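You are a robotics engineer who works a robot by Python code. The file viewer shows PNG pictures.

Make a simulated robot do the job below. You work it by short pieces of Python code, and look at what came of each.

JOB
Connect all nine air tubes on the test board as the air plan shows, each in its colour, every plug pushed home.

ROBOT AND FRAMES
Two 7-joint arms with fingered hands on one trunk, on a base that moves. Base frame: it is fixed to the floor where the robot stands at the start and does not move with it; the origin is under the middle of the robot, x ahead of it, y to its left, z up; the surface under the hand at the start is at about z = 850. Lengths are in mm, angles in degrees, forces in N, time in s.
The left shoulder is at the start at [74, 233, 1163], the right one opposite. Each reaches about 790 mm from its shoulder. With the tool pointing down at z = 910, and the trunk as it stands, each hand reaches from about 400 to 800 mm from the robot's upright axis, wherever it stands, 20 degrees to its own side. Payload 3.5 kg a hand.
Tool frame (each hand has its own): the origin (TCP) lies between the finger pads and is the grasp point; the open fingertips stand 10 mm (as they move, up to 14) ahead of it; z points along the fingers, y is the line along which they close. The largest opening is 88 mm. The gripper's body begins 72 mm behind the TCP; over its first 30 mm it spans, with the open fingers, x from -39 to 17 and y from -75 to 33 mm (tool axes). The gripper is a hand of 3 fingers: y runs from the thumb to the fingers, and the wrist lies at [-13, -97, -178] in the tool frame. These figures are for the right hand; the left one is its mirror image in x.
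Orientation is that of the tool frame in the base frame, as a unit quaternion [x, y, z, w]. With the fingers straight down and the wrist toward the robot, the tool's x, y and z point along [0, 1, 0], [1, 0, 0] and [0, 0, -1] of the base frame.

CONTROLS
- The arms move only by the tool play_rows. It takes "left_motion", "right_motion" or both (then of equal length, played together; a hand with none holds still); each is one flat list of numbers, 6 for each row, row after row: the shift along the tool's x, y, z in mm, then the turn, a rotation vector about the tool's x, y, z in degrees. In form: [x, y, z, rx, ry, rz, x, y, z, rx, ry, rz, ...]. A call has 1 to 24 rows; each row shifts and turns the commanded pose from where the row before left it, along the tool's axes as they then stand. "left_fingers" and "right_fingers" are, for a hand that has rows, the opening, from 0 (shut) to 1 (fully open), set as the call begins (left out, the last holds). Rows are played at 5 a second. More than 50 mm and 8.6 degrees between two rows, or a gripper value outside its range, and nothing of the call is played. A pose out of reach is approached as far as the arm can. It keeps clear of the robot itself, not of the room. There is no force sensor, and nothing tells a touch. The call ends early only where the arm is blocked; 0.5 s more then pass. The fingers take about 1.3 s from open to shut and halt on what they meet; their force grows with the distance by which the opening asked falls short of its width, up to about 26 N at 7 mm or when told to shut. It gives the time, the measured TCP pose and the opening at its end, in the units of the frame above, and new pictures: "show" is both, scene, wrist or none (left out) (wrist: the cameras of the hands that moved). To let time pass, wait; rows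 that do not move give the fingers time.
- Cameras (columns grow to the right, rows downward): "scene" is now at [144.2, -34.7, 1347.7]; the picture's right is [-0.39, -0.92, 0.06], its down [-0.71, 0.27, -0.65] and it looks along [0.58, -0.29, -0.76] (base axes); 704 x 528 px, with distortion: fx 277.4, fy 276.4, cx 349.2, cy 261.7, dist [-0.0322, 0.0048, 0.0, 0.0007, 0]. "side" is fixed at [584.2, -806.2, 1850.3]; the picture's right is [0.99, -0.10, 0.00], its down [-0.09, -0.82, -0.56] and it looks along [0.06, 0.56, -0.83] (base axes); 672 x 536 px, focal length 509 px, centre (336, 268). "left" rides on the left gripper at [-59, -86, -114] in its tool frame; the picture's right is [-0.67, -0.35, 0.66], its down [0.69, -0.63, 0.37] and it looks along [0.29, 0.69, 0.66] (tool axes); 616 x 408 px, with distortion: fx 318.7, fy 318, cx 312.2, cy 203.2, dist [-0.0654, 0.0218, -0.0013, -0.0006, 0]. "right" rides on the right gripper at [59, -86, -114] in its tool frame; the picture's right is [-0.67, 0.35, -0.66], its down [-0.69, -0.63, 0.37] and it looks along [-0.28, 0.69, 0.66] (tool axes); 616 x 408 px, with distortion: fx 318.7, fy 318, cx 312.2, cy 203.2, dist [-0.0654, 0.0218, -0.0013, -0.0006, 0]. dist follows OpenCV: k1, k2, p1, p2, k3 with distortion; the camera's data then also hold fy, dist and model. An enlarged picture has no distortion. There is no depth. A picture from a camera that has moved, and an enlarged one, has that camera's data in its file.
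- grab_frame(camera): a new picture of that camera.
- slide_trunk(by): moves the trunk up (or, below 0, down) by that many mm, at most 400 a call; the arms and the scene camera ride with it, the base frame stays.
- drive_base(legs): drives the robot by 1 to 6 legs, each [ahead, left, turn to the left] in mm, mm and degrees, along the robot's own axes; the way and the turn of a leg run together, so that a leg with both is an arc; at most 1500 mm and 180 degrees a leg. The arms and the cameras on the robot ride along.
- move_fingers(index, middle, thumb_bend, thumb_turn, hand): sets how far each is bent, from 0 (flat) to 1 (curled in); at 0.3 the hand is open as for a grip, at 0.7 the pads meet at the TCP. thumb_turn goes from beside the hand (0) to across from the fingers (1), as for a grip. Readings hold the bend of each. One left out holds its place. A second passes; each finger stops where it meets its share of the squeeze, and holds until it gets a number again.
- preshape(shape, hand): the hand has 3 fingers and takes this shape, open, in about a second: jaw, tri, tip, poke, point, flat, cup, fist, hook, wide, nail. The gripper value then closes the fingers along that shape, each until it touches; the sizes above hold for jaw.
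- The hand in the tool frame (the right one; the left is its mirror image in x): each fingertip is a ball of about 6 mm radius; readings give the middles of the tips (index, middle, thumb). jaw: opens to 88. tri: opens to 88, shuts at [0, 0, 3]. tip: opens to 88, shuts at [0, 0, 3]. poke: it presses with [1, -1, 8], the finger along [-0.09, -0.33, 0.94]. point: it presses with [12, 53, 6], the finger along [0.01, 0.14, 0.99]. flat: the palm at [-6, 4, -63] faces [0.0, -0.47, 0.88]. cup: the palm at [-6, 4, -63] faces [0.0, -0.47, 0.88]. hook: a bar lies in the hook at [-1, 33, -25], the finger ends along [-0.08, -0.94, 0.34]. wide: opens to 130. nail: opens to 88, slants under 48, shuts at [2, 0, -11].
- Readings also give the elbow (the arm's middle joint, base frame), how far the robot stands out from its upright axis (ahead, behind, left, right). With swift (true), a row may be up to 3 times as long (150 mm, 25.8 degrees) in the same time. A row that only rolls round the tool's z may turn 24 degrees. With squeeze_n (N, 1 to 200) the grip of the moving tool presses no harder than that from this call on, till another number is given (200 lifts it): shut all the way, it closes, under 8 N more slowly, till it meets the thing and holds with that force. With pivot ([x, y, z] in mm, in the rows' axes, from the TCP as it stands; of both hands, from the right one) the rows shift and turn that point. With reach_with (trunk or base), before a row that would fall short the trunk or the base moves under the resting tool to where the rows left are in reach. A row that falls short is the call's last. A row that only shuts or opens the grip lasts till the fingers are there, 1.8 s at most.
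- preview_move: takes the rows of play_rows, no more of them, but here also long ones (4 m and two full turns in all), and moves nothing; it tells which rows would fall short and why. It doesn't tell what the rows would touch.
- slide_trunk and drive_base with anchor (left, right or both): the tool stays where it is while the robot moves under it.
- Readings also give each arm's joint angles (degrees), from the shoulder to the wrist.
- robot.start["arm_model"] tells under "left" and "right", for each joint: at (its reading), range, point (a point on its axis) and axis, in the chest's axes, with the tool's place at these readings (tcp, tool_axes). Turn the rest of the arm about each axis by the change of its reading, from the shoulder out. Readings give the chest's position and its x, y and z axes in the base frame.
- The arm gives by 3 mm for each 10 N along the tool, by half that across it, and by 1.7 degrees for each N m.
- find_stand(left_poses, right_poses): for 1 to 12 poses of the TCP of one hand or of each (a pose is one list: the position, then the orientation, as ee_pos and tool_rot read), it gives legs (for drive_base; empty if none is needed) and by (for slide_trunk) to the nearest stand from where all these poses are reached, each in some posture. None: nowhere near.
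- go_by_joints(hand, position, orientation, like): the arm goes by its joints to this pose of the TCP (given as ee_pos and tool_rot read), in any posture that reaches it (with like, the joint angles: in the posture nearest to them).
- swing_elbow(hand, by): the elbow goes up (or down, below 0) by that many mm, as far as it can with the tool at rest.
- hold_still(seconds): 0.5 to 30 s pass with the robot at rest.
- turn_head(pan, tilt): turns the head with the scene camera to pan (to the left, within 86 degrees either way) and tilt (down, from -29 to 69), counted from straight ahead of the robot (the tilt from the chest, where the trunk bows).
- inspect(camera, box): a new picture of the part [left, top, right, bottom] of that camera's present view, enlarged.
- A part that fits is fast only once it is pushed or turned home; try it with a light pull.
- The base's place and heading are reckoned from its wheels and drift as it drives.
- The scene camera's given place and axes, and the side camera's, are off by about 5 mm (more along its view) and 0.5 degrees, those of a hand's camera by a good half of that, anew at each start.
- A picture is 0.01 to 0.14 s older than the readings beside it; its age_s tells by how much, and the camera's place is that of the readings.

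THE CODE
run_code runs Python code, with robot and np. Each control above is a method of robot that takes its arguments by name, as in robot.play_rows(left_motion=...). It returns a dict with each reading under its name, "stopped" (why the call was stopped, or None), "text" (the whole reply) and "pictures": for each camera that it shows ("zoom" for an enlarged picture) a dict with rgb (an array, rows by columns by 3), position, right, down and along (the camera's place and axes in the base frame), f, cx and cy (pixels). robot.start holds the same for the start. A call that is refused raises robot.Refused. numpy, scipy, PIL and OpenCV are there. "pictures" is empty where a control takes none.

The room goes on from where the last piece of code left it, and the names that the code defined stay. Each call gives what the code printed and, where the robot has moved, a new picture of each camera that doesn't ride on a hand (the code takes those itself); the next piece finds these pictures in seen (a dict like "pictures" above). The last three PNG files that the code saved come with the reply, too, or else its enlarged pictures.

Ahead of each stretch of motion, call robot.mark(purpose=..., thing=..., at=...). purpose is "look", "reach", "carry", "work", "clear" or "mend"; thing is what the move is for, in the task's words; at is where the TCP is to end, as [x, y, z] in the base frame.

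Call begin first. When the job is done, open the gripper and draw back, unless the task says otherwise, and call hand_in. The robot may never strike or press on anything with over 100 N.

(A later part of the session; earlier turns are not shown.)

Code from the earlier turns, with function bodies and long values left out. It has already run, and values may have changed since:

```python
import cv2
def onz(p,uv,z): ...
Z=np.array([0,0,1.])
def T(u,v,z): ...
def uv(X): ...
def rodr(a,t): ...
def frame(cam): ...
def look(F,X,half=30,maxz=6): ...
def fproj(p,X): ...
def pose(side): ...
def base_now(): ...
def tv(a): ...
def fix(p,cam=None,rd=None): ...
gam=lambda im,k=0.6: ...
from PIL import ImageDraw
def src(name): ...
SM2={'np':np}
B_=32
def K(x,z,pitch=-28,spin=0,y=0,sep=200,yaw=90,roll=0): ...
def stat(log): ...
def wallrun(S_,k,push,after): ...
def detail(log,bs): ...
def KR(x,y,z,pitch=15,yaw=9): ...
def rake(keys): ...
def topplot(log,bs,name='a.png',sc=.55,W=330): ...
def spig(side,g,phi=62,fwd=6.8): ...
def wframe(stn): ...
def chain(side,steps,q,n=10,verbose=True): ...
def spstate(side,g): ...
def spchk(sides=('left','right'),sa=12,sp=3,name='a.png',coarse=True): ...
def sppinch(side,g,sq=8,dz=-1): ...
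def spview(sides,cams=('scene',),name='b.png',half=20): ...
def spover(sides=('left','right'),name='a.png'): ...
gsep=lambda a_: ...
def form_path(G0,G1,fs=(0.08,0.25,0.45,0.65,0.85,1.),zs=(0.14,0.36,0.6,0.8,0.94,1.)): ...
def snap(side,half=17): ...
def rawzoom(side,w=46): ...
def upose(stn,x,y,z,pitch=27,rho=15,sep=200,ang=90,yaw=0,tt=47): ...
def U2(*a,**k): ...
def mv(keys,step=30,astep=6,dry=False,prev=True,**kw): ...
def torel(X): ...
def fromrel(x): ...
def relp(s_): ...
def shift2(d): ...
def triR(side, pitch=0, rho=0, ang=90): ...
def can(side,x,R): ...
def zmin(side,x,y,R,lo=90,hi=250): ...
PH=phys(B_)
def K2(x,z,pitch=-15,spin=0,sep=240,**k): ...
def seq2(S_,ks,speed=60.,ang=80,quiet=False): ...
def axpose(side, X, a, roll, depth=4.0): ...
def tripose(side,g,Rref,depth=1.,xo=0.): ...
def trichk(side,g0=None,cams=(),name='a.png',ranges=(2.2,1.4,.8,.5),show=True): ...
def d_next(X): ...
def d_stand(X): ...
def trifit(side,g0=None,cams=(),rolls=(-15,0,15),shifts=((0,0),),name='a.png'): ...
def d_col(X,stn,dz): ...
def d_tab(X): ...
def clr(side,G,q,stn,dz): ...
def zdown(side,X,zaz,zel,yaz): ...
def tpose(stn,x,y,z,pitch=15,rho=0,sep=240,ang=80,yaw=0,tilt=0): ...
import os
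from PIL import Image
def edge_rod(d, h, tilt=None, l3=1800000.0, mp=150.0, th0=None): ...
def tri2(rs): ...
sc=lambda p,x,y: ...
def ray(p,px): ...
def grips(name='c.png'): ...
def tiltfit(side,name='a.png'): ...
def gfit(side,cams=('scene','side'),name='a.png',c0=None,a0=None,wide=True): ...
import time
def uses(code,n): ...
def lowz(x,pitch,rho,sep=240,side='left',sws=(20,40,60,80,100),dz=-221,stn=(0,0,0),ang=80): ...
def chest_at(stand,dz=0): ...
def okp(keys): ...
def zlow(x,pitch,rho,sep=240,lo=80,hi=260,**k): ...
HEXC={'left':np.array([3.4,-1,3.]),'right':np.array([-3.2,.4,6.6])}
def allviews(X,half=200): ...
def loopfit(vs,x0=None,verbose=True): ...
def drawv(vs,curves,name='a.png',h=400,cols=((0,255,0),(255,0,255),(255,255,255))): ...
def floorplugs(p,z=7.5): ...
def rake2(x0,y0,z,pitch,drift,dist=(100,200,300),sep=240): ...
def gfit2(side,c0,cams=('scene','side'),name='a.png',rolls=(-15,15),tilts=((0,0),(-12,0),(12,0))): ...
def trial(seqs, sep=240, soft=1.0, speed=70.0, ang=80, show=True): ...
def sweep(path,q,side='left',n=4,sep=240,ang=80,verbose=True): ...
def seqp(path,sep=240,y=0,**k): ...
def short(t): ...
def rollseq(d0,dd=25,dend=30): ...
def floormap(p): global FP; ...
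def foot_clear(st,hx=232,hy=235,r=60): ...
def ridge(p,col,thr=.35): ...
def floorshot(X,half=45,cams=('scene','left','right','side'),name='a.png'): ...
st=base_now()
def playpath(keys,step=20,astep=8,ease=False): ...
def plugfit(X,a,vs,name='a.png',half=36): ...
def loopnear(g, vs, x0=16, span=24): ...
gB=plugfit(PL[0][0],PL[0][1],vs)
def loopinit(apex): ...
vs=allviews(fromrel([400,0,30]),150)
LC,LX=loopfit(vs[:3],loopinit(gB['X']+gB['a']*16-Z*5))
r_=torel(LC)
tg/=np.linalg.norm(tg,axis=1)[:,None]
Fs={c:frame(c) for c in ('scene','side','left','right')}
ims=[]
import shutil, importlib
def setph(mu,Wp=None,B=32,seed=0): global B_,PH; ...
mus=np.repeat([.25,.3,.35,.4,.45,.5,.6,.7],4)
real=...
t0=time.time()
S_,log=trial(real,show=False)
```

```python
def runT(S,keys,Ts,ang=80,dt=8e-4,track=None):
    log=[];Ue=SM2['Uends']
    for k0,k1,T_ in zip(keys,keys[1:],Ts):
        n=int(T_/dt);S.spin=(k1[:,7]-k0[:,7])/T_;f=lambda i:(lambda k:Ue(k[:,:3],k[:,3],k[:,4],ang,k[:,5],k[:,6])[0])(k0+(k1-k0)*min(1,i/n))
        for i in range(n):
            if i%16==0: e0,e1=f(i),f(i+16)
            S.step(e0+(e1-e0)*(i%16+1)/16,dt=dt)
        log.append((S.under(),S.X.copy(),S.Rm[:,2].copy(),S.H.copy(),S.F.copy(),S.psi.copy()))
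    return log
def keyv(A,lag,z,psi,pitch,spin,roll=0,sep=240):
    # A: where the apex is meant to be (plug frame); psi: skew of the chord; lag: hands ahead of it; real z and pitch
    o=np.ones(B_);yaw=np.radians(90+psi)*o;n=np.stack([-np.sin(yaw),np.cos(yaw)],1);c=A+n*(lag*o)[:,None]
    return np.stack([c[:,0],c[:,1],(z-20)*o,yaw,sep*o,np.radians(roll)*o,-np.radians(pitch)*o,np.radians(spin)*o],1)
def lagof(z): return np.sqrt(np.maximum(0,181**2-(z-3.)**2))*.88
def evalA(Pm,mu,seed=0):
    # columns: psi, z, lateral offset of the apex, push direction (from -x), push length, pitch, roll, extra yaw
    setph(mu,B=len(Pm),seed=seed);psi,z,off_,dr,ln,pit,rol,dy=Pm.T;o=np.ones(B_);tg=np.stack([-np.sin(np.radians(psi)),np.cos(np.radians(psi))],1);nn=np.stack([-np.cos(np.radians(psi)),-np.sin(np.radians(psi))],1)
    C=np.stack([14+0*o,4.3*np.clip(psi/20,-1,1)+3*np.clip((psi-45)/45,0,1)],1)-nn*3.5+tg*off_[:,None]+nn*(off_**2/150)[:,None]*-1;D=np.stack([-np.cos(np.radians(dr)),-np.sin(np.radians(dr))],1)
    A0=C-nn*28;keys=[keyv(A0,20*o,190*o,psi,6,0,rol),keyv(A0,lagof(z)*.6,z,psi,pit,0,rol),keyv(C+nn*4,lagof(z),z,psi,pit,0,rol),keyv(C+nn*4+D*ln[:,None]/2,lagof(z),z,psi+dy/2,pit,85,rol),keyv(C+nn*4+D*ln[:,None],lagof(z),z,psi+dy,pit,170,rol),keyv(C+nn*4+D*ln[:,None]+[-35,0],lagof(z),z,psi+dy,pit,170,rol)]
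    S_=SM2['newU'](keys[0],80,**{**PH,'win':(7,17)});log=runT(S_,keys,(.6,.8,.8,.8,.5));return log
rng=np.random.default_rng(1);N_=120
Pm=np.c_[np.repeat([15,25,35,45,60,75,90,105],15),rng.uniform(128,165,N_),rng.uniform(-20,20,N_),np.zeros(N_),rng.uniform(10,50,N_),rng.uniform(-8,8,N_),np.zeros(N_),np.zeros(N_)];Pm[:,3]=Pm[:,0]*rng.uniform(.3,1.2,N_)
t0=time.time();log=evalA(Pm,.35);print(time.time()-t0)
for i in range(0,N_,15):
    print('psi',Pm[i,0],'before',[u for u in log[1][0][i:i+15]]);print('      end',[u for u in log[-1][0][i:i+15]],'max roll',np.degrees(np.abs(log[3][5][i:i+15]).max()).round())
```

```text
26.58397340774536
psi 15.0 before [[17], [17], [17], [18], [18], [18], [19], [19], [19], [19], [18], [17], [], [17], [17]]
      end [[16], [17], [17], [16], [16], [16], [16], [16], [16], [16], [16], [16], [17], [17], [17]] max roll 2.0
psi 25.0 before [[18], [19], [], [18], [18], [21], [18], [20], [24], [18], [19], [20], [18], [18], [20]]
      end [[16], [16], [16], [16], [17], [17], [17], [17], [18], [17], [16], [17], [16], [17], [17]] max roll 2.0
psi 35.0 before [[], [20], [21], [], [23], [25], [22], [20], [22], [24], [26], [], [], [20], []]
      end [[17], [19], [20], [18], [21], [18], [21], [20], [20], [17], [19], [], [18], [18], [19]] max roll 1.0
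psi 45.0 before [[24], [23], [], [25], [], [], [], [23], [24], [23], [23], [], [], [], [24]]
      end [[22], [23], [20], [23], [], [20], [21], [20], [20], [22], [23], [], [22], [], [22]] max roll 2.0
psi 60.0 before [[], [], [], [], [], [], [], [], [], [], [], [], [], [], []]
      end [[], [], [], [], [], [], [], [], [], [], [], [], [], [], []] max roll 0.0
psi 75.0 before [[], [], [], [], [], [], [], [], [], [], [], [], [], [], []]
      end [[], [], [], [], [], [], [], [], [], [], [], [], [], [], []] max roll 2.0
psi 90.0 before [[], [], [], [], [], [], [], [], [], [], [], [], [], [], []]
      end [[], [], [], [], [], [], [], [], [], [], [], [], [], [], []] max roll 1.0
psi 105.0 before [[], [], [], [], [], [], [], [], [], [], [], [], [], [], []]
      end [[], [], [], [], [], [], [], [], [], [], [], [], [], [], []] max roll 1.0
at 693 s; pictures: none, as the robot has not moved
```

```python
Fs={c:frame(c) for c in ('scene','side','left','right')}
ims=[];ZV={}
for nm,c,X,h in (('legR','scene',T(-255,-700,60),260),('legL','right',T(-257,720,120),330),('bump','left',fromrel([225,-130,25]),60),('far','scene',T(-300,-330,5),170)):
    p=look(Fs[c],X,h);ZV[nm]=p
    if p is None: print(nm,'not seen');ims.append(np.zeros((480,660,3),np.uint8));continue
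    im=np.ascontiguousarray(gam(p['rgb'],.55)).copy()
    if nm=='bump':
        for z in (0,10,20,30):
            for y in (-60,-90,-120):
                q=fproj(p,fromrel([228,y,z]));cv2.circle(im,(int(q[0]),int(q[1])),2,(255,0,0),-1)
    ims.append(cv2.resize(im,(660,480)));print(nm,p['rgb'].shape)
Image.fromarray(np.vstack([np.hstack(ims[:2]),np.hstack(ims[2:])])).save('a.png')
```

```text
legR (525, 704, 3)
legL (411, 616, 3)
bump (411, 616, 3)
far (525, 704, 3)
at 693 s; pictures: a.png
```

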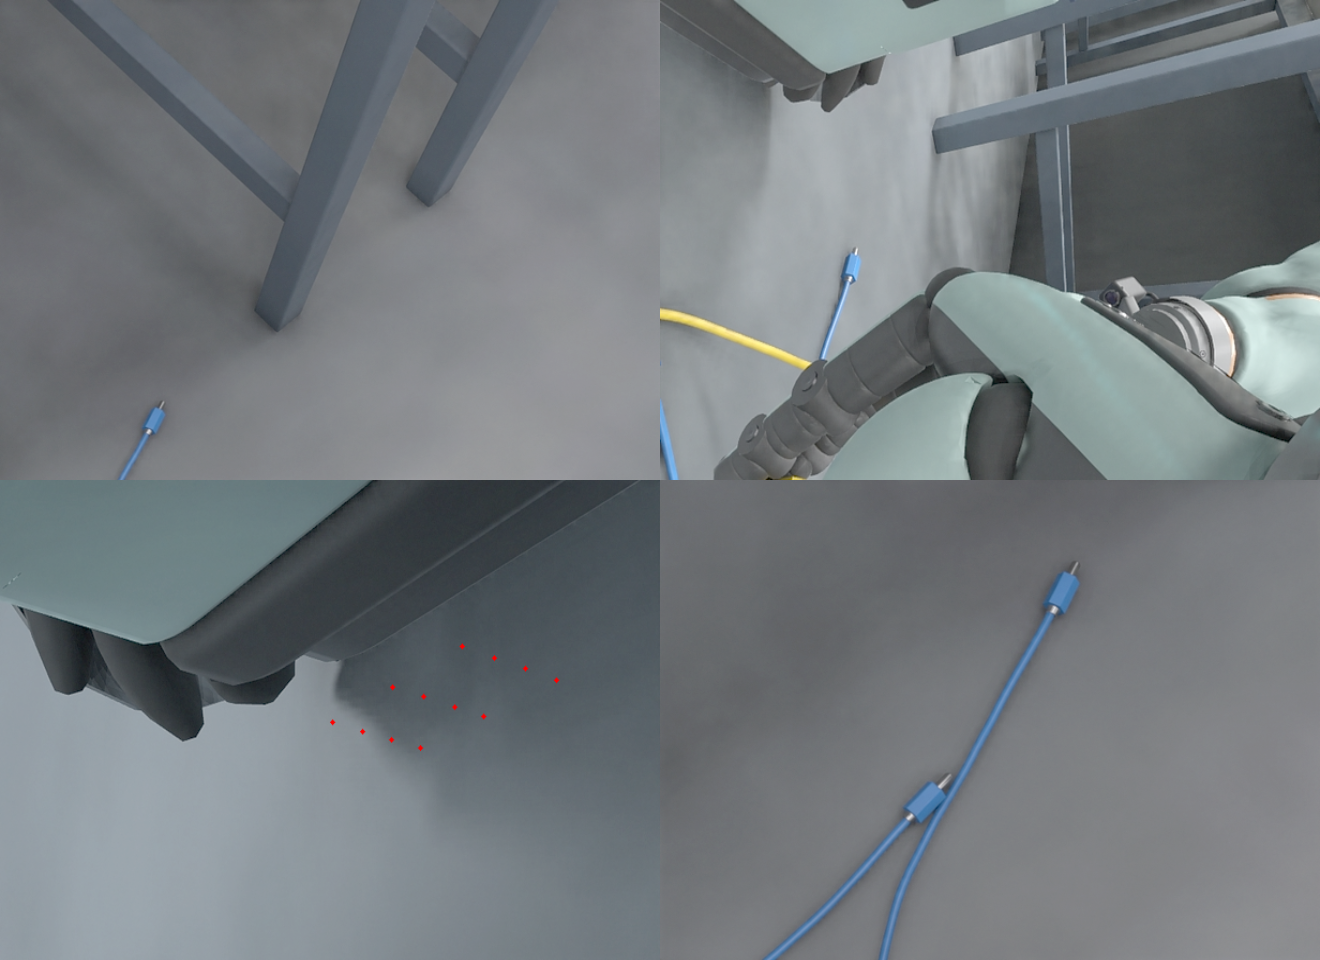

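```python
def px(nm,x,y): p=ZV[nm];return p,(x*p['rgb'].shape[1]/660,y*p['rgb'].shape[0]/480)
for nm_,pt in (('plate bottom corner',(338,661-480)),('plate bottom',(560,526-480)),('bumper low',(250,682-480)),('bumper low 2',(480,548-480)),('bumper top',(165,642-480)),('bumper top 2',(330,512-480))):
    o,d=ray(*px('bump',*pt));print(nm_,[torel(o+d*(z-o[2])/d[2]).round().astype(int).tolist() for z in (0,10,20,30,45,60,80)])
for nm_,pt in (('leg inner-back',(255,311)),('leg inner-front',(277,332)),('leg outer-front',(298,316)),('next inner-back',(407,186)),('next inner-front',(429,207)),('next outer-front',(447,193))): print(nm_,uv(onz(*px('legR',*pt),0)).round())
o,d=ray(*px('legR',287,221));print('bar low', [uv(o+d*(z-o[2])/d[2]).round().tolist() for z in (120,150,180,210)])
for nm_,pt in (('a',(1075-660,562-480)),('b',(1062-660,592-480)),('B2',(926-660,800-480))): print(nm_,uv(onz(*px('far',*pt),7.5)).round())
p=look(Fs['scene'],fromrel([215,0,60]),60);Image.fromarray(gam(p['rgb'],.6)).save('a.png');ZV['sc']=p
for x in (195,200,205,210,215): print(x,[fproj(p,fromrel([x,0,z])).round().tolist() for z in (30,60)])
```

```text
plate bottom corner [[191, -169, 0], [199, -152, 10], [206, -136, 20], [214, -119, 30], [225, -93, 45], [236, -68, 60], [251, -35, 80]]
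plate bottom [[193, -63, 0], [201, -50, 10], [208, -38, 20], [215, -25, 30], [226, -6, 45], [237, 12, 60], [252, 37, 80]]
bumper low [[180, -229, 0], [188, -209, 10], [196, -190, 20], [204, -171, 30], [215, -142, 45], [227, -113, 60], [243, -75, 80]]
bumper low 2 [[186, -96, 0], [194, -83, 10], [201, -69, 20], [209, -55, 30], [220, -34, 45], [232, -13, 60], [247, 14, 80]]
bumper top [[145, -302, 0], [155, -279, 10], [164, -257, 20], [173, -235, 30], [187, -202, 45], [201, -168, 60], [220, -124, 80]]
bumper top 2 [[147, -179, 0], [157, -161, 10], [166, -144, 20], [175, -127, 30], [189, -101, 45], [203, -75, 60], [221, -41, 80]]
leg inner-back [-242. -621.    0.]
leg inner-front [-278. -620.    0.]
leg outer-front [-280. -652.    0.]
next inner-back [-248. -872.   -0.]
next inner-front [-285. -870.    0.]
next outer-front [-287. -900.    0.]
bar low [[-228.0, -649.0, 120.0], [-239.0, -627.0, 150.0], [-251.0, -606.0, 180.0], [-262.0, -585.0, 210.0]]
a [-253. -459.    8.]
b [-264. -436.    8.]
B2 [-313. -257.    8.]
195 [[354.0, 288.0], [354.0, 296.0]]
200 [[354.0, 279.0], [354.0, 286.0]]
205 [[354.0, 270.0], [354.0, 277.0]]
210 [[354.0, 261.0], [354.0, 268.0]]
215 [[354.0, 252.0], [354.0, 258.0]]
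at 693 s; pictures: a.png
```

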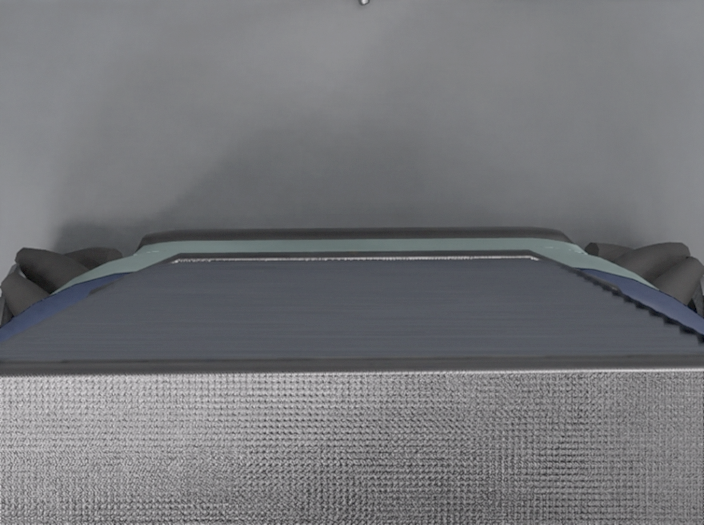

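```python
t_=open('lib_sim2.py').read()
add='''        if getattr(s,'box',None) is not None:
            def bx(Pt,rad):
                q=Pt[...,:2]-s.box[:,None,:2];l=np.abs(q)-17.;mx=np.maximum(l,0);do=nrm(np.concatenate([mx,mx[...,:1]*0],-1));ins=l.max(-1)<0;ax=(l[...,:1]>l[...,1:])*1.
                n=np.where(ins[...,None],np.concatenate([ax,1-ax],-1),mx/do[...,None])*np.sign(q);return rad-np.where(ins,l.max(-1),do),np.concatenate([n,n[...,:1]*0],-1)
            VLx=np.r_[s.VL,(s.VL[:6]+s.VL[6:12])/2];r=VLx@Rm;VRx=np.r_[s.VR,np.zeros(6)];pen,n=bx(X[:,None]+r,VRx);r=r-n*VRx[:,None];v=vX[:,None]+crs(Om[:,None],r);N=np.maximum(0,kc*pen-cd*dot(v,n))*(pen>0)
            s.sB,f=fric(s.sB,v,n,N,s.muw[:,None],dt);f+=n*N[...,None];Ft+=f.sum(1);Mt+=crs(r,f).sum(1);s.Nw=N.sum(1)
            for x,v,ff,nm in ((H,vH,fH,'sBH'),(F[:,1:],vF[:,1:],fF[:,1:],'sBF')):
                pen,n=bx(x,3.);N=np.maximum(0,kc*pen-cd*dot(v,n))*(pen>0);st,f=fric(getattr(s,nm),v,n,N,s.mut[:,None],dt);setattr(s,nm,st);ff+=f+n*N[...,None]
'''
t3=t_.replace("        if on:\n",add+"        if on:\n",1);open('lib_sim3.py','w').write(t3);SM3={'np':np};exec(t3,SM3)
def legtrial(Pm,mu,muw,soft,seed=0,finish=None):
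    # columns: z, final lead, pitch, spin, apex offset along the plug, sep ; the leg is on the plug's -y side, the robot on +y
    setph(mu,B=len(Pm),seed=seed);z,lead,pit,sp,ox,sep=Pm.T;o=np.ones(B_);l0=lagof(z)/.88*.9;A=lambda y:np.c_[ox,y*o]
    keys=[keyv(A(40),-l0*.7,z+45,90,pit-20,0,sep=sep),keyv(A(40),-l0,z,90,pit-10,0,sep=sep),keyv(A(9),-lead-10,z,90,pit,0,sep=sep),keyv(A(9),-lead,z,90,pit,sp/2,sep=sep),keyv(A(9),-lead+8,z,90,pit,sp,sep=sep)]
    keys[0]=keyv(A(40),-l0,z+30,90,-np.degrees(np.arcsin(l0/181)),0,sep=sep)
    S_=SM3['newU'](keys[0],80,**{**PH,'win':(7,17)});S_.kbH[:,[0,-1]]*=(soft*o)[:,None];S_.box=np.c_[0*o,-8.7-17*o];S_.muw=muw*o;S_.sB=np.zeros((B_,19,3));S_.sBH=S_.H*0;S_.sBF=S_.F[:,1:]*0
    log=runT(S_,keys,(.5,1.,.7,.7));return S_,log,keys
rows=[(z,lead,pit,120,0,240) for z,leads in ((130,(110,90,70)),(150,(85,65,45)),(168,(55,35,15))) for lead in leads for pit in (0,-15,-28)]
Pm=np.array(rows*4,float);n=len(rows);muw=np.repeat([.35,1,.35,1],n);soft=np.repeat([1,1,.06,.06],n)
t0=time.time();S_,log,keys=legtrial(Pm,.35,muw,soft);print(time.time()-t0)
def ytip(l,b): H=l[3][b];i=np.argsort(np.abs(H[:,0]-l[1][b,0]))[:2];return H[i,1].mean()-l[1][b,1]
for i,r_ in enumerate(rows): print(r_[:3],' | '.join('%5.1f>%5.1f z%4.1f N%.2f'%(ytip(log[1],i+k*n),ytip(log[-1],i+k*n),log[-1][1][i+k*n,2],S_.Nw[i+k*n]) for k in range(4)))
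```

```text
34.38811898231506
(130, 110, 0)  36.8> 18.3 z 7.4 N0.00 |  35.8> 17.4 z 7.4 N0.00 |  28.1> 10.1 z 7.4 N0.02 |  28.1> 10.1 z 7.4 N0.01
(130, 110, -15)  27.3> 10.3 z 7.4 N0.02 |  27.2> 10.3 z 7.4 N0.01 |  27.4> 10.0 z 7.4 N0.00 |  27.9> 10.0 z 7.4 N0.01
(130, 110, -28)  24.7> 10.1 z 7.5 N0.05 |  24.1> 10.0 z 7.4 N0.10 |  24.0>  9.9 z 7.4 N0.01 |  24.2>  9.9 z 7.4 N0.00
(130, 90, 0)  18.9>  9.9 z 7.6 N0.05 |  17.6> 10.2 z 7.5 N0.10 |  10.0> 10.0 z 7.5 N0.10 |  10.0>  9.5 z 7.5 N0.12
(130, 90, -15)  10.2>  9.8 z 8.0 N0.18 |  10.2>  9.7 z 7.8 N0.12 |   9.9> 10.1 z 7.5 N0.07 |  10.8> 10.1 z 7.4 N0.08
(130, 90, -28)  10.0>  9.5 z 7.7 N0.13 |  10.0>  9.1 z 8.0 N0.13 |   9.8>  9.5 z 7.9 N0.11 |   9.9>  9.6 z 7.6 N0.11
(130, 70, 0)  10.1>  9.5 z 8.8 N0.15 |  10.2>  9.3 z 7.8 N0.15 |  10.0> 14.1 z 8.3 N0.11 |  10.0>  9.6 z 7.6 N0.13
(130, 70, -15)   9.6>  9.0 z 8.8 N0.20 |   9.6>  8.9 z 8.8 N0.21 |   9.9>  9.1 z 7.9 N0.11 |  10.0>  9.3 z 7.7 N0.11
(130, 70, -28)   9.1>  8.8 z10.5 N0.21 |   9.7>  9.1 z 8.5 N0.16 |   9.7> 13.2 z 8.5 N0.10 |   9.4>  9.0 z 8.5 N0.14
(150, 85, 0)  38.4> 19.4 z 7.4 N0.00 |  38.3> 19.3 z 7.4 N0.00 |  40.4> 21.2 z 7.4 N0.00 |  40.2> 21.1 z 7.4 N0.00
(150, 85, -15)  31.9> 13.4 z 7.4 N0.00 |  31.8> 13.3 z 7.4 N0.00 |  40.7> 21.3 z 7.4 N0.00 |  40.2> 21.2 z 7.4 N0.00
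(150, 85, -28)  29.3> 12.2 z 7.4 N0.00 |  25.6>  9.7 z 7.4 N0.00 |  40.9> 21.8 z 7.4 N0.00 |  41.0> 21.8 z 7.4 N0.00
(150, 65, 0)  20.4> 10.0 z 7.4 N0.06 |  20.1> 10.0 z 7.4 N0.03 |  23.0> 10.0 z 7.5 N0.06 |  23.8>  9.5 z 7.4 N0.07
(150, 65, -15)  13.6>  9.7 z 7.7 N0.05 |  13.2>  9.9 z 7.5 N0.10 |  21.5>  9.7 z 7.4 N0.07 |  21.7>  9.6 z 7.4 N0.06
(150, 65, -28)   9.6>  9.3 z 7.6 N0.12 |   9.6>  9.3 z 7.6 N0.11 |  22.2>  9.4 z 7.5 N0.05 |  22.5>  9.6 z 7.4 N0.05
(150, 45, 0)   9.9>  9.9 z 7.4 N0.06 |   9.9>  9.5 z 7.4 N0.09 |   9.6>  9.8 z 7.4 N0.08 |   9.6>  9.8 z 7.4 N0.03
(150, 45, -15)   9.7>  9.4 z 7.4 N0.08 |   9.8>  9.4 z 7.5 N0.08 |   9.5>  9.6 z 7.4 N0.06 |   9.5>  9.6 z 7.4 N0.07
(150, 45, -28)   9.4>  9.4 z 7.6 N0.07 |   9.4>  9.4 z 7.5 N0.07 |   9.5>  9.4 z 7.4 N0.07 |   9.5>  9.4 z 7.4 N0.08
(168, 55, 0)  77.4> 83.5 z 7.4 N0.00 |  77.4> 83.4 z 7.4 N0.00 |  81.5> 87.7 z 7.4 N0.00 |  81.6> 87.7 z 7.4 N0.00
(168, 55, -15)  68.8> 74.9 z 7.4 N0.00 |  69.0> 75.1 z 7.4 N0.00 |  78.9> 85.1 z 7.4 N0.00 |  78.9> 85.1 z 7.4 N0.00
(168, 55, -28)  36.7> 42.7 z 7.4 N0.00 |  26.5> 32.4 z 7.4 N0.00 |  77.3> 83.4 z 7.4 N0.00 |  76.8> 82.9 z 7.4 N0.00
(168, 35, 0)  77.7> 83.6 z 7.4 N0.00 |  77.3> 83.2 z 7.4 N0.00 |  81.4> 87.5 z 7.4 N0.00 |  81.5> 87.5 z 7.4 N0.00
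(168, 35, -15)  66.8> 72.8 z 7.4 N0.00 |  68.2> 74.2 z 7.4 N0.00 |  78.6> 84.7 z 7.4 N0.00 |  78.7> 84.8 z 7.4 N0.00
(168, 35, -28)  15.5> 21.4 z 7.4 N0.00 |   9.8> 15.6 z 7.4 N0.00 |  76.8> 82.9 z 7.4 N0.00 |  77.4> 83.5 z 7.4 N0.00
(168, 15, 0)  76.9> 70.9 z 7.4 N0.00 |  77.5> 70.9 z 7.4 N0.00 |  81.2> 78.7 z 7.4 N0.00 |  81.2> 78.7 z 7.4 N0.00
(168, 15, -15)  67.3> 57.0 z 7.4 N0.00 |  66.9> 56.9 z 7.4 N0.00 |  78.4> 76.6 z 7.4 N0.00 |  78.9> 76.3 z 7.4 N0.00
(168, 15, -28)   9.7> 15.6 z 7.4 N0.00 |  15.7> 21.8 z 7.4 N0.00 |  76.3> 74.6 z 7.4 N0.00 |  76.4> 74.6 z 7.4 N0.00
at 693 s; pictures: none, as the robot has not moved
```

```python
def straightF(S_,delta,curl=0.):
    xs=S_.F[0,:,0].copy();xs=13-np.r_[0,np.cumsum(S_.LF)];s=(13-xs)/504;y=np.outer(delta*np.ones(S_.B),np.sin(np.pi*s));y-=y[:,:1]*0+(y[:,1:2]*13+y[:,:1]*19)/32
    S_.F[...,0]=xs;S_.F[...,1]=y;S_.F[:,1:]=S_.F[:,:1]+np.cumsum((lambda e:e/np.linalg.norm(e,axis=-1)[...,None]*S_.LF[:,None])(S_.F[:,1:]-S_.F[:,:-1]),1)
    F0=S_.F.copy();F0[...,1]*=curl;F0[:,1:]=F0[:,:1]+np.cumsum((lambda e:e/np.linalg.norm(e,axis=-1)[...,None]*S_.LF[:,None])(F0[:,1:]-F0[:,:-1]),1);S_.pre=-SM3['rodF'](F0,S_.LF,S_.kbF,0.)
def addbox(S_,c,muw=.35):
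    S_.box=c;S_.muw=muw*np.ones(S_.B);S_.sB=np.zeros((S_.B,19,3));S_.sBH=S_.H*0;S_.sBF=S_.F[:,1:]*0
rows=[(mu,dl,d0) for mu in (.28,.35,.42) for dl in (3,10,20,30) for d0 in (110,120,130)];A_=np.array(rows*2);n=len(rows);setph(A_[:,0],B=len(A_));o=np.ones(B_);d0=A_[:,2]
sq=[(-29*o,200,8,-60),(-16*o,148,8,-60),(11*o,122,8,-60),(d0,118,8,-60),(d0,120,10,20),(d0-8,135,0,60),(d0-22,150,-10,120),(d0+10,152,-10,120)]
keys=[K(-x,z-20,pitch=-p,spin=r_,sep=240) for x,z,p,r_ in sq];S_=SM3['newU'](keys[0],80,**{**PH,'win':(7,17)});S_.kbH[n:,[0,-1]]*=.1;straightF(S_,A_[:,1]);addbox(S_,S_.F[:,-1,:2]+[-20.5,0])
t0=time.time();log=runT(S_,keys,(.5,.5,1.2,.8,.5,.6,.5));print(time.time()-t0)
for i in range(0,n,3): print(rows[i][:2],'stiff',log[-1][0][i:i+3],'soft',log[-1][0][n+i:n+i+3],'pushed',(-log[-2][1][i:i+3,0]).round())
# pocket lift
A_=np.array([(mu,lagf) for mu in (.28,.35,.42) for lagf in (20,35,50,65) for k_ in range(4)]);setph(A_[:,0],B=len(A_));o=np.ones(B_);lg=A_[:,1]
sq=[(-29*o,200,8),(-16*o,150,8),(85*o,145,0),(lg+0,185,0)]+[(lg+b,182+h,0) for h,b in ((30,3),(60,9),(90,20),(120,35),(150,55))]
keys=[K(-x,z-20,pitch=-p,spin=0,sep=240) for x,z,p in sq];S_=SM3['newU'](keys[0],80,**{**PH,'win':(7,17)});straightF(S_,15.);log=runT(S_,keys,(.5,1.2,.6,.4,.4,.4,.4,.4))
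for i in range(0,B_,4): print(A_[i],' | '.join('%d z%3.0f p%2.0f x%4.0f'%(sum(len(u)>0 for u in l[0][i:i+4]),np.median(l[1][i:i+4,2]),np.degrees(np.arcsin(np.median(l[2][i:i+4,2]))),np.median(l[1][i:i+4,0])) for l in log[2:]))
```

```text
40.55840516090393
(0.28, 3) stiff [[20], [21], [22]] soft [[18], [20], [21]] pushed [25. 35. 45.]
(0.28, 10) stiff [[20], [21], [22]] soft [[18], [20], [21]] pushed [25. 35. 45.]
(0.28, 20) stiff [[20], [21], [22]] soft [[19], [20], [21]] pushed [25. 35. 45.]
(0.28, 30) stiff [[21], [21], [22]] soft [[19], [20], [21]] pushed [25. 35. 45.]
(0.35, 3) stiff [[20], [-49], [22]] soft [[18], [20], [-37]] pushed [24.  2. 44.]
(0.35, 10) stiff [[20], [21], [22]] soft [[17], [20], [21]] pushed [24. 34. 44.]
(0.35, 20) stiff [[20], [21], [22]] soft [[19], [20], [21]] pushed [24. 34. 44.]
(0.35, 30) stiff [[20], [21], [22]] soft [[19], [20], [21]] pushed [24. 34. 44.]
(0.42, 3) stiff [[20], [-51], [22]] soft [[18], [20], [-35]] pushed [23.  5. 43.]
(0.42, 10) stiff [[20], [21], [22]] soft [[19], [20], [21]] pushed [24. 33. 43.]
(0.42, 20) stiff [[20], [21], [22]] soft [[19], [20], [21]] pushed [24. 34. 43.]
(0.42, 30) stiff [[20], [21], [22]] soft [[20], [20], [21]] pushed [24. 34. 44.]
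[ 0.28 20.  ] 4 z  9 p 3 x -14 | 4 z 30 p17 x -29 | 4 z 54 p30 x -37 | 0 z  8 p 0 x -30 | 0 z  7 p 0 x -30 | 0 z  7 p 0 x -30
[ 0.28 35.  ] 4 z 10 p 3 x -21 | 4 z 30 p18 x -40 | 3 z 54 p31 x -51 | 0 z  7 p 0 x -42 | 0 z  7 p 0 x -42 | 0 z  7 p 0 x -42
[ 0.28 50.  ] 4 z 12 p 5 x -29 | 4 z 32 p19 x -41 | 4 z 55 p31 x -64 | 0 z  7 p 0 x -59 | 0 z  7 p 0 x -59 | 0 z  7 p 0 x -59
[ 0.28 65.  ] 4 z 12 p 5 x -43 | 4 z 32 p19 x -58 | 4 z 55 p31 x -80 | 0 z  7 p 0 x -74 | 0 z  7 p 0 x -74 | 0 z  7 p 0 x -74
[ 0.35 20.  ] 4 z  9 p 3 x -12 | 4 z 30 p17 x -25 | 4 z 55 p31 x -33 | 0 z 58 p28 x -36 | 0 z  7 p 0 x -24 | 0 z  7 p 0 x -24
[ 0.35 35.  ] 4 z 10 p 3 x -22 | 4 z 31 p17 x -41 | 4 z 56 p31 x -49 | 0 z 40 p19 x -50 | 0 z  7 p 0 x -40 | 0 z  7 p 0 x -40
[ 0.35 50.  ] 4 z 11 p 4 x -31 | 4 z 31 p18 x -47 | 4 z 56 p31 x -62 | 0 z 38 p15 x -59 | 0 z  7 p 0 x -52 | 0 z  7 p 0 x -52
[ 0.35 65.  ] 4 z 13 p 5 x -42 | 4 z 33 p19 x -57 | 4 z 56 p31 x -78 | 0 z 15 p 3 x -71 | 0 z  7 p 0 x -69 | 0 z  7 p 0 x -69
[ 0.42 20.  ] 4 z  9 p 3 x -11 | 4 z 31 p17 x -23 | 4 z 56 p31 x -31 | 0 z 77 p42 x -42 | 0 z  7 p 0 x -20 | 0 z  7 p 0 x -20
[ 0.42 35.  ] 4 z 10 p 3 x -21 | 4 z 31 p18 x -38 | 4 z 56 p31 x -46 | 0 z 78 p44 x -57 | 0 z  7 p 0 x -35 | 0 z  7 p 0 x -35
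[ 0.42 50.  ] 4 z 11 p 4 x -34 | 4 z 31 p17 x -54 | 4 z 56 p31 x -62 | 1 z 78 p43 x -74 | 0 z  7 p 0 x -52 | 0 z  7 p 0 x -51
[ 0.42 65.  ] 4 z 13 p 5 x -40 | 4 z 32 p18 x -58 | 4 z 56 p31 x -76 | 1 z 77 p43 x -87 | 0 z  7 p 0 x -65 | 0 z  7 p 0 x -65
at 693 s; pictures: none, as the robot has not moved
```

```python
def trace_tube(Q,start,a,step=10.,L=480):
    # Q: floor points (uv) of the blue ridges; follow from a plug's centre, away from its nose
    pts=[np.array(start,float)];d=-np.array(a,float)
    for i in range(int(L/step)):
        p=pts[-1]+d*step;r=Q-p;al=r@d;la=r@[-d[1],d[0]];m=(np.abs(al)<step*1.3)&(np.abs(la)<5.5)
        if m.sum()>2:
            w=np.exp(-(la[m]/3)**2);p=p+np.array([-d[1],d[0]])*(la[m]*w).sum()/w.sum()
            dn=(p-pts[-1])/np.linalg.norm(p-pts[-1]);d=d*.55+dn*.45;d/=np.linalg.norm(d)
        pts.append(p)
    return np.array(pts)
def floorpts(ps): return np.vstack([np.array([uv(onz(p,v,4))[:2] for v in ridge(p,'b')[0]]) for p in ps])
p=look(frame('scene'),T(-380,-100,0),330);Q=floorpts([p]);FP=Q[::3];PL=floorplugs(p)
TB1=trace_tube(Q,uv(gB['X'])[:2],tv(gB['a'])[:2]);b=min(PL,key=lambda b:np.linalg.norm(b[0]-T(-341,226,7)));TB2=trace_tube(Q,uv(b[0])[:2],tv(b[1])[:2])
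print(TB1[::6].round().tolist());print(TB2[::6].round().tolist())
def plan_plot(curves,name='a.png',extra=(),k=.62):
    im=Image.new('RGB',(1100,760),'white');dr=ImageDraw.Draw(im);f=lambda p:(550-p[1]*k,170-p[0]*k*1+-0)
    dr.line([f((-297,715)),f((-297,-678))],fill='gray')
    for u0,v0 in ((-261,-636),(-257,662),(-267,-885)): dr.rectangle([f((u0+17,v0+17)),f((u0-17,v0-17))],fill='black');dr.line([f((u0,v0)),f((260,v0))],fill='black',width=3)
    for c,col in curves: dr.line([f(p) for p in c],fill=col,width=2);dr.ellipse([f(c[0])[0]-4,f(c[0])[1]-4,f(c[0])[0]+4,f(c[0])[1]+4],fill=col)
    for stn in extra:
        Rr=rodr(Z,np.radians(stn[2]))[:2,:2];dr.line([f(np.array(stn[:2])+Rr@c) for c in ([230,130],[215,235],[-230,235],[-230,-235],[215,-235],[230,-130],[230,130])],fill='green')
    im.save(name)
def setF(S_,curve):
    # curve: (n,2) from the near plug's centre, in the simulator's frame
    a=np.r_[0,np.cumsum(np.linalg.norm(np.diff(curve,axis=0),axis=1))];cf=[np.polyfit(a,curve[:,i],5) for i in (0,1)];s=np.r_[0,np.cumsum(S_.LF)]-13;F0=S_.F.copy();F0[...,1]=0;F0[...,0]=-s
    nz=lambda F:np.concatenate([F[:,:1],F[:,:1]+np.cumsum((lambda e:e/np.linalg.norm(e,axis=-1)[...,None]*S_.LF[:,None])(F[:,1:]-F[:,:-1]),1)],1)
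    S_.pre=-SM3['rodF'](nz(F0),S_.LF,S_.kbF,0.)*[0,0,1];S_.F[...,0]=np.polyval(cf[0],s);S_.F[...,1]=np.polyval(cf[1],s);S_.F=nz(S_.F)
def wkey(A,hd,lag,z,pitch=0,spin=0,roll=0): return keyv(np.ones((B_,1))*np.array(A,float),lag,z,hd-180,pitch,spin,roll)
rows=[(mu,dr,turn) for mu in (.3,.4) for dr in (-35,-50,-65) for turn in (0,25)];A_=np.array(rows);setph(A_[:,0],B=len(rows));o=np.ones(B_);A0=TB1[0]+tv(gB['a'])[:2]*17;D=np.c_[np.cos(np.radians(A_[:,1])),np.sin(np.radians(A_[:,1]))]
h0=-35;n0=np.array([np.cos(np.radians(h0)),np.sin(np.radians(h0))])
keys=[wkey(A0-n0*45,h0,10,195),wkey(A0-n0*45,h0,50,150),wkey(A0,h0,85,150)]+[wkey(A0+D*d,h0+A_[:,2]*d/300,85,150) for d in (75,150,225,300)]+[wkey(A0+D*300,h0+A_[:,2],0,150)]
S_=SM3['newU'](keys[0],80,**{**PH,'win':(7,17)});setF(S_,TB1);log=runT(S_,keys,(.5,.9,1,1,1,1,1))
cols=['red','orange','green','cyan','magenta','brown']
for b in range(B_): print(rows[b],[(l[1][b,:2].round().astype(int).tolist(),round(np.degrees(np.arctan2(l[2][b,1],l[2][b,0]))%360),l[4][b,-1,:2].round().astype(int).tolist(),l[0][b]) for l in log[3::2]]+[log[-1][1][b,:2].round()])
plan_plot([(TB1,'blue'),(TB2,'navy')]+[(log[-2][4][b,:,:2],cols[b]) for b in range(6)],extra=[base_now()])
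```

```text
plug rel [ 825. -108.    8.] uv [-263. -437.    8.] nose az -70
  plug rel [664. -11.   8.] uv [-316. -257.    8.] nose az -60
  plug rel [384.  -1.   8.] uv [-515.  -60.    8.] nose az 155
  plug rel [326. 324.   7.] uv [-338.  218.    7.] nose az 98
[[-516.0, -59.0], [-462.0, -85.0], [-411.0, -117.0], [-372.0, -163.0], [-341.0, -214.0], [-318.0, -270.0], [-301.0, -327.0], [-281.0, -384.0], [-262.0, -441.0]]
[[-338.0, 218.0], [-330.0, 159.0], [-326.0, 99.0], [-322.0, 39.0], [-323.0, -21.0], [-323.0, -81.0], [-323.0, -141.0], [-318.0, -201.0], [-311.0, -261.0]]
(0.3, -35, 0) [([-388, -131], 137, [-201, -570], [16]), ([-265, -218], 131, [-179, -677], [17]), array([-256., -206.])]
(0.3, -35, 25) [([-391, -127], 150, [-221, -552], [16]), ([-265, -196], 154, [-223, -608], [16]), array([-259., -170.])]
(0.3, -50, 0) [([-410, -155], 137, [-186, -578], [17]), ([-313, -269], 141, [-130, -700], [17]), array([-308., -258.])]
(0.3, -50, 25) [([-412, -148], 152, [-211, -557], [17]), ([-317, -253], 177, [-201, -614], [18]), array([-316., -216.])]
(0.3, -65, 0) [([-442, -175], 168, [-210, -543], [19]), ([-376, -303], 212, [-203, -562], []), array([-394., -262.])]
(0.3, -65, 25) [([-446, -171], 174, [-223, -527], [18]), ([-384, -292], 219, [-223, -535], [24]), array([-403., -250.])]
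(0.4, -35, 0) [([-393, -133], 158, [-235, -537], [18]), ([-266, -215], 178, [-243, -553], [21]), array([-255., -169.])]
(0.4, -35, 25) [([-394, -130], 156, [-235, -536], [16]), ([-270, -207], 175, [-242, -554], [17]), array([-266., -167.])]
(0.4, -50, 0) [([-416, -158], 184, [-247, -508], [22]), ([-319, -264], 219, [-250, -509], []), array([-331., -224.])]
(0.4, -50, 25) [([-418, -155], 186, [-250, -498], [20]), ([-324, -258], 224, [-252, -499], [25]), array([-340., -210.])]
(0.4, -65, 0) [([-446, -175], 190, [-243, -503], [24]), ([-380, -303], 223, [-243, -504], []), array([-404., -273.])]
(0.4, -65, 25) [([-446, -169], 176, [-227, -528], [18]), ([-382, -289], 215, [-229, -538], [23]), array([-400., -246.])]
at 693 s; pictures: a.png
```

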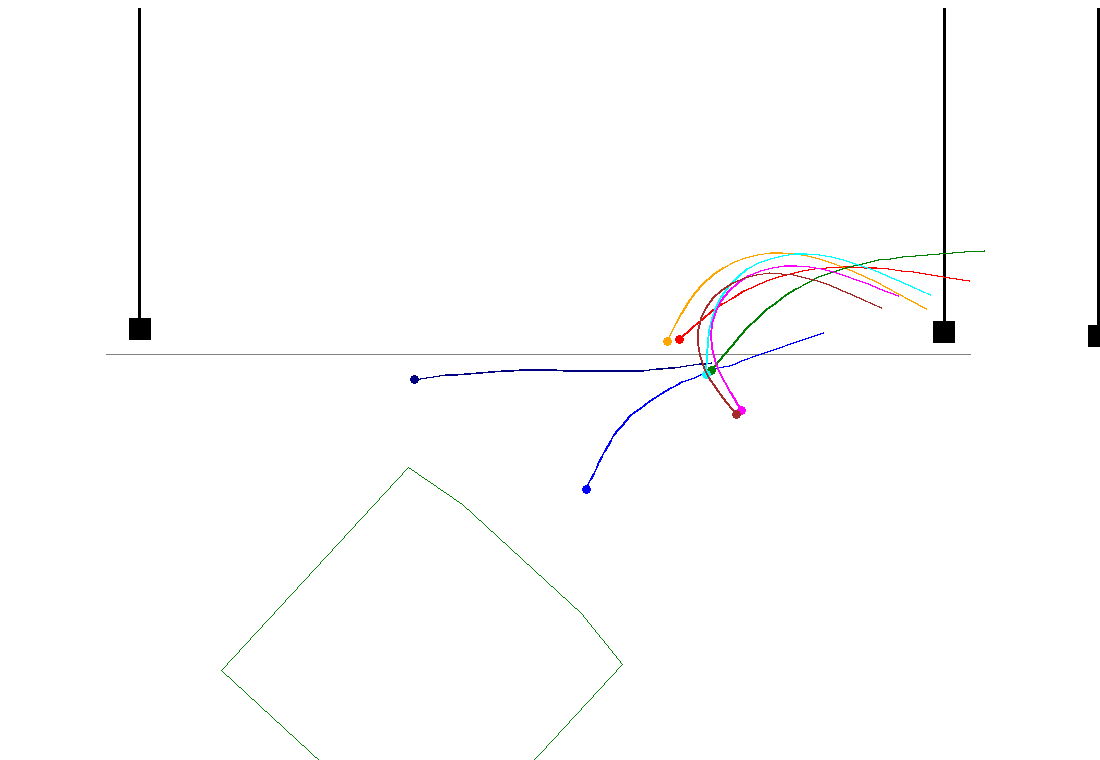

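```python
t3=open('lib_sim3.py').read()
add='''        if getattr(s,'LA',None) is not None:
            for x,v,ff,i0,i1,rad,nm in ((F,vF,fF,0,8,s.rS,'sLF'),(H,vH,fH,7,17,3.,'sLH')):
                P0=x[:,i0:i1,None];d1=x[:,i0+1:i1+1,None]-P0;d2=s.LD[:,None];r=P0-s.LA[:,None];aa,ee,bb,cc,f_=dot(d1,d1),dot(d2,d2),dot(d1,d2),dot(d1,r),dot(d2,r)
                t1=np.clip((bb*f_-cc*ee)/(aa*ee-bb*bb+1),0,1);t2=np.clip((bb*t1+f_)/ee,0,1);t1=np.clip((bb*t2-cc)/aa,0,1)[...,None];dd=r+d1*t1-d2*t2[...,None];d=nrm(dd);pen=rad+s.LR-d
                if pen.max()>0:
                    n=dd/d[...,None];vv=v[:,i0:i1,None]*(1-t1)+v[:,i0+1:i1+1,None]*t1;N=np.maximum(0,.5*kc*pen-cd*dot(vv,n))*(pen>0);st,f=fric(getattr(s,nm),vv,n,N,s.mut[:,None,None],dt);setattr(s,nm,st);f=f+n*N[...,None]
                    ff[:,i0:i1]+=(f*(1-t1)).sum(2);ff[:,i0+1:i1+1]+=(f*t1).sum(2)
'''
t3=t3.replace("        if on:\n",add+"        if on:\n",1);open('lib_sim3.py','w').write(t3);exec(t3,SM3)
def addledge(S_,c,azd):
    a=np.c_[np.cos(np.radians(azd)),np.sin(np.radians(azd)),0*azd];C=np.c_[c,np.full(S_.B,7.45)];P=lambda s,dz=0:C+a*s+Z*dz
    S_.LA=np.stack([P(-8),P(13),P(-13),P(-90,-4.4)],1);S_.LD=np.stack([P(8),P(24),P(-90,-4.4),P(-250,-4.4)],1)-S_.LA;S_.LR=np.array([7.5,3.5,3.1,3.]);S_.rS=np.r_[7.,np.full(7,3.)][None,:,None];S_.sLF=np.zeros((S_.B,8,4,3));S_.sLH=np.zeros((S_.B,10,4,3))
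rows=[(mu,gam_,back,h) for mu in (.3,.4) for gam_ in (90,55,35) for back in (30,45,60,80) for h in (35,50)];A_=np.array(rows,float);setph(A_[:,0],B=len(rows));o=np.ones(B_);gm_,back,h=A_[:,1],A_[:,2],A_[:,3]
ys=-(27*np.sin(np.radians(gm_))+22);A=lambda x,y:np.c_[x*o,y*o];xb=-14-h*.15
keys=[keyv(A(55,0),10*o,195*o,0,4,0),keyv(A(55,0),45*o,155*o,0,4,0),keyv(A(16,0),75*o,155*o,0,0,0),keyv(A(14,0),25*o,186*o,0,0,0),keyv(A(xb+14,0),25*o,182+h,0,0,0),keyv(A(xb+14,ys*1.35),25*o,182+h,0,0,0),keyv(A(xb+16,ys*1.35),15*o,182*o,0,0,0),keyv(A(xb+16,ys*1.2),40*o,160*o,0,0,0),keyv(A(xb-30,ys*1.2),75*o,160*o,0,0,0),keyv(A(xb-45,ys*1.2),30*o,215*o,0,0,0)]
S_=SM3['newU'](keys[0],80,**{**PH,'win':(7,17)});straightF(S_,10.);addledge(S_,A(-back-20,ys),gm_);t0=time.time();log=runT(S_,keys,(.4,.8,.5,.5,.8,.6,.4,.9,.6));print(time.time()-t0)
for b in range(B_): print(rows[b],' | '.join('(%d,%d,%d) p%d %s'%(*l[1][b].round(),np.degrees(np.arcsin(l[2][b,2])),l[0][b]) for l in log[3:]))
```

```text
35.63621711730957
(0.3, 90, 30, 35) (-27,0,34) p20 [19] | (-42,-56,32) p19 [26] | (-41,-59,23) p7 [20] | (-41,-58,23) p7 [22] | (-41,-58,23) p7 [2] | (-60,-73,37) p2 [-32]
(0.3, 90, 30, 50) (-33,0,48) p26 [19] | (-47,-57,45) p25 [26] | (-41,-58,23) p8 [18] | (-41,-58,23) p8 [20] | (-41,-58,23) p8 [2] | (-59,-72,38) p1 [-41]
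(0.3, 90, 45, 35) (-30,1,35) p19 [18] | (-45,-58,34) p18 [22] | (-38,-57,20) p3 [17] | (-38,-57,20) p3 [19] | (-37,-56,20) p3 [-17] | (-53,-66,42) p7 [-35]
(0.3, 90, 45, 50) (-32,0,47) p27 [19] | (-47,-56,43) p25 [] | (-36,-60,11) p-15 [] | (-34,-59,19) p1 [] | (-34,-58,19) p1 [-20] | (-51,-70,40) p3 [-39]
(0.3, 90, 60, 35) (-29,0,35) p19 [18] | (-43,-57,33) p18 [23] | (-40,-58,14) p-7 [21] | (-40,-57,14) p-6 [23] | (-39,-56,14) p-6 [-16] | (-50,-60,38) p0 [-38]
(0.3, 90, 60, 50) (-29,1,47) p27 [19] | (-37,-45,9) p-8 [] | (-36,-45,9) p-8 [] | (-36,-45,9) p-8 [] | (-50,-45,14) p0 [-2] | (-62,-48,41) p6 [-25]
(0.3, 90, 80, 35) (-27,1,35) p20 [18] | (-43,-53,34) p17 [24] | (-40,-56,12) p-5 [22] | (-39,-53,11) p-5 [22] | (-61,-50,12) p-5 [18] | (-90,-50,33) p19 [22]
(0.3, 90, 80, 50) (-30,1,47) p27 [19] | (-44,-56,44) p26 [27] | (-38,-57,12) p-5 [22] | (-37,-53,11) p-5 [22] | (-64,-50,12) p-5 [19] | (-90,-51,32) p19 [22]
(0.3, 55, 30, 35) (-28,0,35) p20 [18] | (-42,-51,33) p19 [23] | (-40,-53,24) p6 [19] | (-40,-53,24) p6 [20] | (-40,-53,24) p6 [3] | (-61,-64,39) p5 [-30]
(0.3, 55, 30, 50) (-31,0,48) p26 [19] | (-43,-51,44) p25 [27] | (-38,-52,23) p5 [15] | (-38,-52,23) p5 [17] | (-38,-51,23) p5 [2] | (-56,-67,34) p-3 [-40]
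(0.3, 55, 45, 35) (-27,1,35) p20 [19] | (-41,-51,33) p19 [23] | (-37,-53,18) p0 [17] | (-37,-53,18) p0 [19] | (-37,-53,18) p0 [-7] | (-54,-65,38) p3 [-31]
(0.3, 55, 45, 50) (-32,1,47) p27 [19] | (-45,-51,44) p26 [26] | (-38,-52,20) p3 [16] | (-38,-52,20) p2 [18] | (-37,-51,20) p2 [-7] | (-55,-64,41) p7 [-32]
(0.3, 55, 60, 35) (-27,0,35) p20 [18] | (-41,-51,32) p19 [24] | (-38,-51,13) p-8 [19] | (-38,-50,14) p-7 [21] | (-38,-49,14) p-7 [-17] | (-49,-54,36) p-2 [-39]
(0.3, 55, 60, 50) (-32,1,47) p27 [19] | (-46,-50,44) p26 [27] | (-40,-51,17) p-2 [19] | (-40,-50,17) p-2 [20] | (-39,-49,17) p-2 [-18] | (-53,-53,42) p5 [-36]
(0.3, 55, 80, 35) (-26,1,34) p20 [19] | (-41,-51,33) p19 [22] | (-38,-50,11) p-5 [20] | (-36,-47,11) p-5 [19] | (-61,-43,12) p-4 [18] | (-71,-39,41) p9 [-21]
(0.3, 55, 80, 50) (-33,0,48) p26 [19] | (-41,-46,11) p-6 [] | (-40,-42,9) p-8 [] | (-40,-41,9) p-8 [] | (-64,-40,13) p-3 [17] | (-73,-39,43) p11 [-22]
(0.3, 35, 30, 35) (-27,1,35) p20 [18] | (-39,-44,33) p19 [20] | (-37,-46,23) p4 [16] | (-37,-46,23) p4 [18] | (-37,-46,23) p4 [10] | (-53,-56,35) p-1 [-37]
(0.3, 35, 30, 50) (-32,0,48) p26 [19] | (-41,-42,22) p3 [] | (-39,-47,16) p-18 [] | (-37,-60,11) p-3 [] | (-53,-64,17) p6 [17] | (-95,-61,35) p20 [20]
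(0.3, 35, 45, 35) (-28,0,35) p20 [18] | (-41,-44,33) p19 [20] | (-36,-46,20) p2 [16] | (-36,-46,19) p1 [17] | (-36,-46,19) p1 [-4] | (-51,-56,39) p3 [-35]
(0.3, 35, 45, 50) (-33,0,48) p26 [19] | (-44,-44,45) p25 [26] | (-37,-46,20) p2 [15] | (-37,-46,20) p1 [16] | (-37,-46,19) p1 [-4] | (-51,-56,39) p2 [-40]
(0.3, 35, 60, 35) (-29,0,35) p20 [18] | (-42,-44,34) p19 [20] | (-39,-44,17) p-2 [18] | (-38,-43,17) p-2 [19] | (-38,-42,17) p-2 [-15] | (-52,-47,43) p7 [-33]
(0.3, 35, 60, 50) (-32,1,47) p27 [19] | (-43,-42,34) p17 [] | (-41,-41,10) p-14 [] | (-40,-41,10) p-15 [] | (-39,-40,18) p-1 [-15] | (-53,-46,42) p6 [-33]
(0.3, 35, 80, 35) (-28,1,35) p19 [18] | (-40,-44,34) p18 [20] | (-36,-40,11) p-5 [18] | (-35,-38,11) p-5 [19] | (-60,-37,14) p-1 [16] | (-68,-35,42) p9 [-23]
(0.3, 35, 80, 50) (-32,0,48) p26 [19] | (-40,-42,20) p3 [] | (-38,-37,9) p-8 [] | (-38,-37,9) p-8 [] | (-59,-36,15) p0 [7] | (-69,-35,42) p9 [-25]
(0.4, 90, 30, 35) (-23,0,35) p20 [19] | (-39,-58,33) p19 [21] | (-37,-60,24) p6 [16] | (-37,-60,24) p6 [18] | (-37,-60,24) p6 [-3] | (-57,-72,39) p4 [-31]
(0.4, 90, 30, 50) (-29,0,48) p26 [19] | (-42,-58,46) p25 [23] | (-36,-59,24) p6 [13] | (-36,-59,24) p6 [15] | (-36,-59,24) p6 [-3] | (-55,-70,39) p1 [-40]
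(0.4, 90, 45, 35) (-22,1,35) p20 [19] | (-38,-58,33) p19 [21] | (-35,-60,17) p-2 [16] | (-35,-60,17) p-2 [18] | (-35,-60,17) p-2 [-20] | (-53,-67,40) p3 [-30]
(0.4, 90, 45, 50) (-25,1,48) p27 [19] | (-40,-57,46) p26 [23] | (-33,-58,16) p-5 [16] | (-32,-58,16) p-4 [18] | (-32,-58,16) p-4 [-23] | (-51,-66,37) p0 [-36]
(0.4, 90, 60, 35) (-24,1,35) p20 [18] | (-39,-57,34) p18 [21] | (-36,-58,13) p-9 [17] | (-36,-57,13) p-8 [19] | (-46,-56,17) p-2 [-13] | (-58,-56,42) p8 [-26]
(0.4, 90, 60, 50) (-28,0,48) p26 [19] | (-42,-58,46) p25 [24] | (-35,-59,13) p-8 [17] | (-35,-57,14) p-7 [18] | (-35,-56,14) p-7 [-23] | (-47,-57,40) p0 [-40]
(0.4, 90, 80, 35) (-25,1,36) p19 [18] | (-40,-55,35) p16 [22] | (-37,-58,11) p-5 [19] | (-35,-52,11) p-5 [19] | (-61,-51,12) p-4 [18] | (-90,-50,33) p18 [22]
(0.4, 90, 80, 50) (-28,1,48) p27 [19] | (-42,-57,45) p26 [25] | (-35,-57,11) p-5 [19] | (-34,-54,11) p-5 [19] | (-62,-51,12) p-4 [19] | (-91,-50,33) p19 [22]
(0.4, 55, 30, 35) (-26,1,36) p19 [18] | (-40,-52,34) p19 [20] | (-37,-54,24) p6 [16] | (-37,-54,24) p6 [18] | (-37,-53,24) p6 [0] | (-62,-62,41) p9 [-27]
(0.4, 55, 30, 50) (-26,0,48) p27 [19] | (-39,-52,46) p26 [23] | (-33,-53,24) p5 [12] | (-33,-53,24) p5 [14] | (-33,-53,24) p5 [-3] | (-58,-65,39) p4 [-31]
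(0.4, 55, 45, 35) (-24,0,35) p20 [18] | (-38,-52,34) p19 [20] | (-35,-54,18) p0 [16] | (-35,-53,18) p0 [18] | (-34,-53,18) p0 [-9] | (-53,-60,41) p6 [-31]
(0.4, 55, 45, 50) (-29,0,48) p26 [19] | (-41,-52,47) p25 [21] | (-34,-53,19) p0 [15] | (-34,-53,19) p0 [17] | (-34,-52,19) p0 [-10] | (-53,-60,42) p7 [-32]
(0.4, 55, 60, 35) (-24,0,35) p20 [19] | (-38,-52,34) p19 [20] | (-35,-52,14) p-7 [17] | (-35,-52,14) p-6 [18] | (-35,-51,14) p-6 [-20] | (-48,-54,39) p1 [-38]
(0.4, 55, 60, 50) (-27,0,48) p27 [19] | (-39,-52,47) p25 [21] | (-33,-53,12) p-9 [17] | (-32,-52,12) p-9 [18] | (-45,-51,17) p-3 [-13] | (-61,-53,41) p7 [-26]
(0.4, 55, 80, 35) (-23,1,35) p20 [18] | (-37,-51,34) p18 [20] | (-33,-51,11) p-5 [18] | (-32,-48,11) p-5 [19] | (-60,-46,12) p-4 [18] | (-89,-45,33) p19 [22]
(0.4, 55, 80, 50) (-29,0,48) p26 [19] | (-41,-53,47) p25 [22] | (-35,-54,12) p-9 [17] | (-34,-51,12) p-8 [18] | (-62,-45,12) p-4 [18] | (-72,-39,43) p11 [-21]
(0.4, 35, 30, 35) (-22,1,35) p21 [19] | (-35,-44,34) p20 [20] | (-33,-46,23) p5 [12] | (-32,-46,23) p5 [13] | (-31,-46,23) p5 [4] | (-54,-56,38) p3 [-32]
(0.4, 35, 30, 50) (-29,0,48) p27 [19] | (-39,-45,47) p25 [21] | (-33,-45,24) p6 [12] | (-33,-45,24) p6 [14] | (-32,-45,24) p6 [6] | (-57,-55,40) p5 [-34]
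(0.4, 35, 45, 35) (-25,1,36) p19 [18] | (-37,-45,34) p19 [20] | (-33,-45,18) p0 [15] | (-33,-45,18) p0 [17] | (-33,-44,18) p0 [-7] | (-50,-55,40) p3 [-35]
(0.4, 35, 45, 50) (-29,0,48) p26 [19] | (-40,-45,47) p25 [21] | (-33,-44,19) p0 [15] | (-33,-44,19) p0 [17] | (-32,-43,19) p0 [-7] | (-51,-55,40) p4 [-37]
(0.4, 35, 60, 35) (-23,0,35) p21 [19] | (-36,-44,33) p20 [20] | (-33,-44,14) p-7 [16] | (-32,-43,14) p-6 [17] | (-32,-42,14) p-6 [-22] | (-48,-47,40) p3 [-35]
(0.4, 35, 60, 50) (-27,1,48) p27 [19] | (-38,-44,47) p25 [21] | (-31,-45,13) p-9 [16] | (-31,-44,13) p-8 [18] | (-43,-43,17) p-3 [-11] | (-58,-45,42) p7 [-26]
(0.4, 35, 80, 35) (-26,1,36) p19 [18] | (-38,-44,35) p18 [20] | (-34,-40,11) p-5 [17] | (-33,-38,11) p-5 [18] | (-59,-38,13) p-3 [17] | (-68,-35,43) p12 [-22]
(0.4, 35, 80, 50) (-28,1,48) p26 [19] | (-39,-45,47) p25 [21] | (-32,-42,11) p-5 [17] | (-31,-40,11) p-5 [18] | (-60,-39,13) p-2 [17] | (-68,-36,42) p10 [-23]
at 693 s; pictures: none, as the robot has not moved
```

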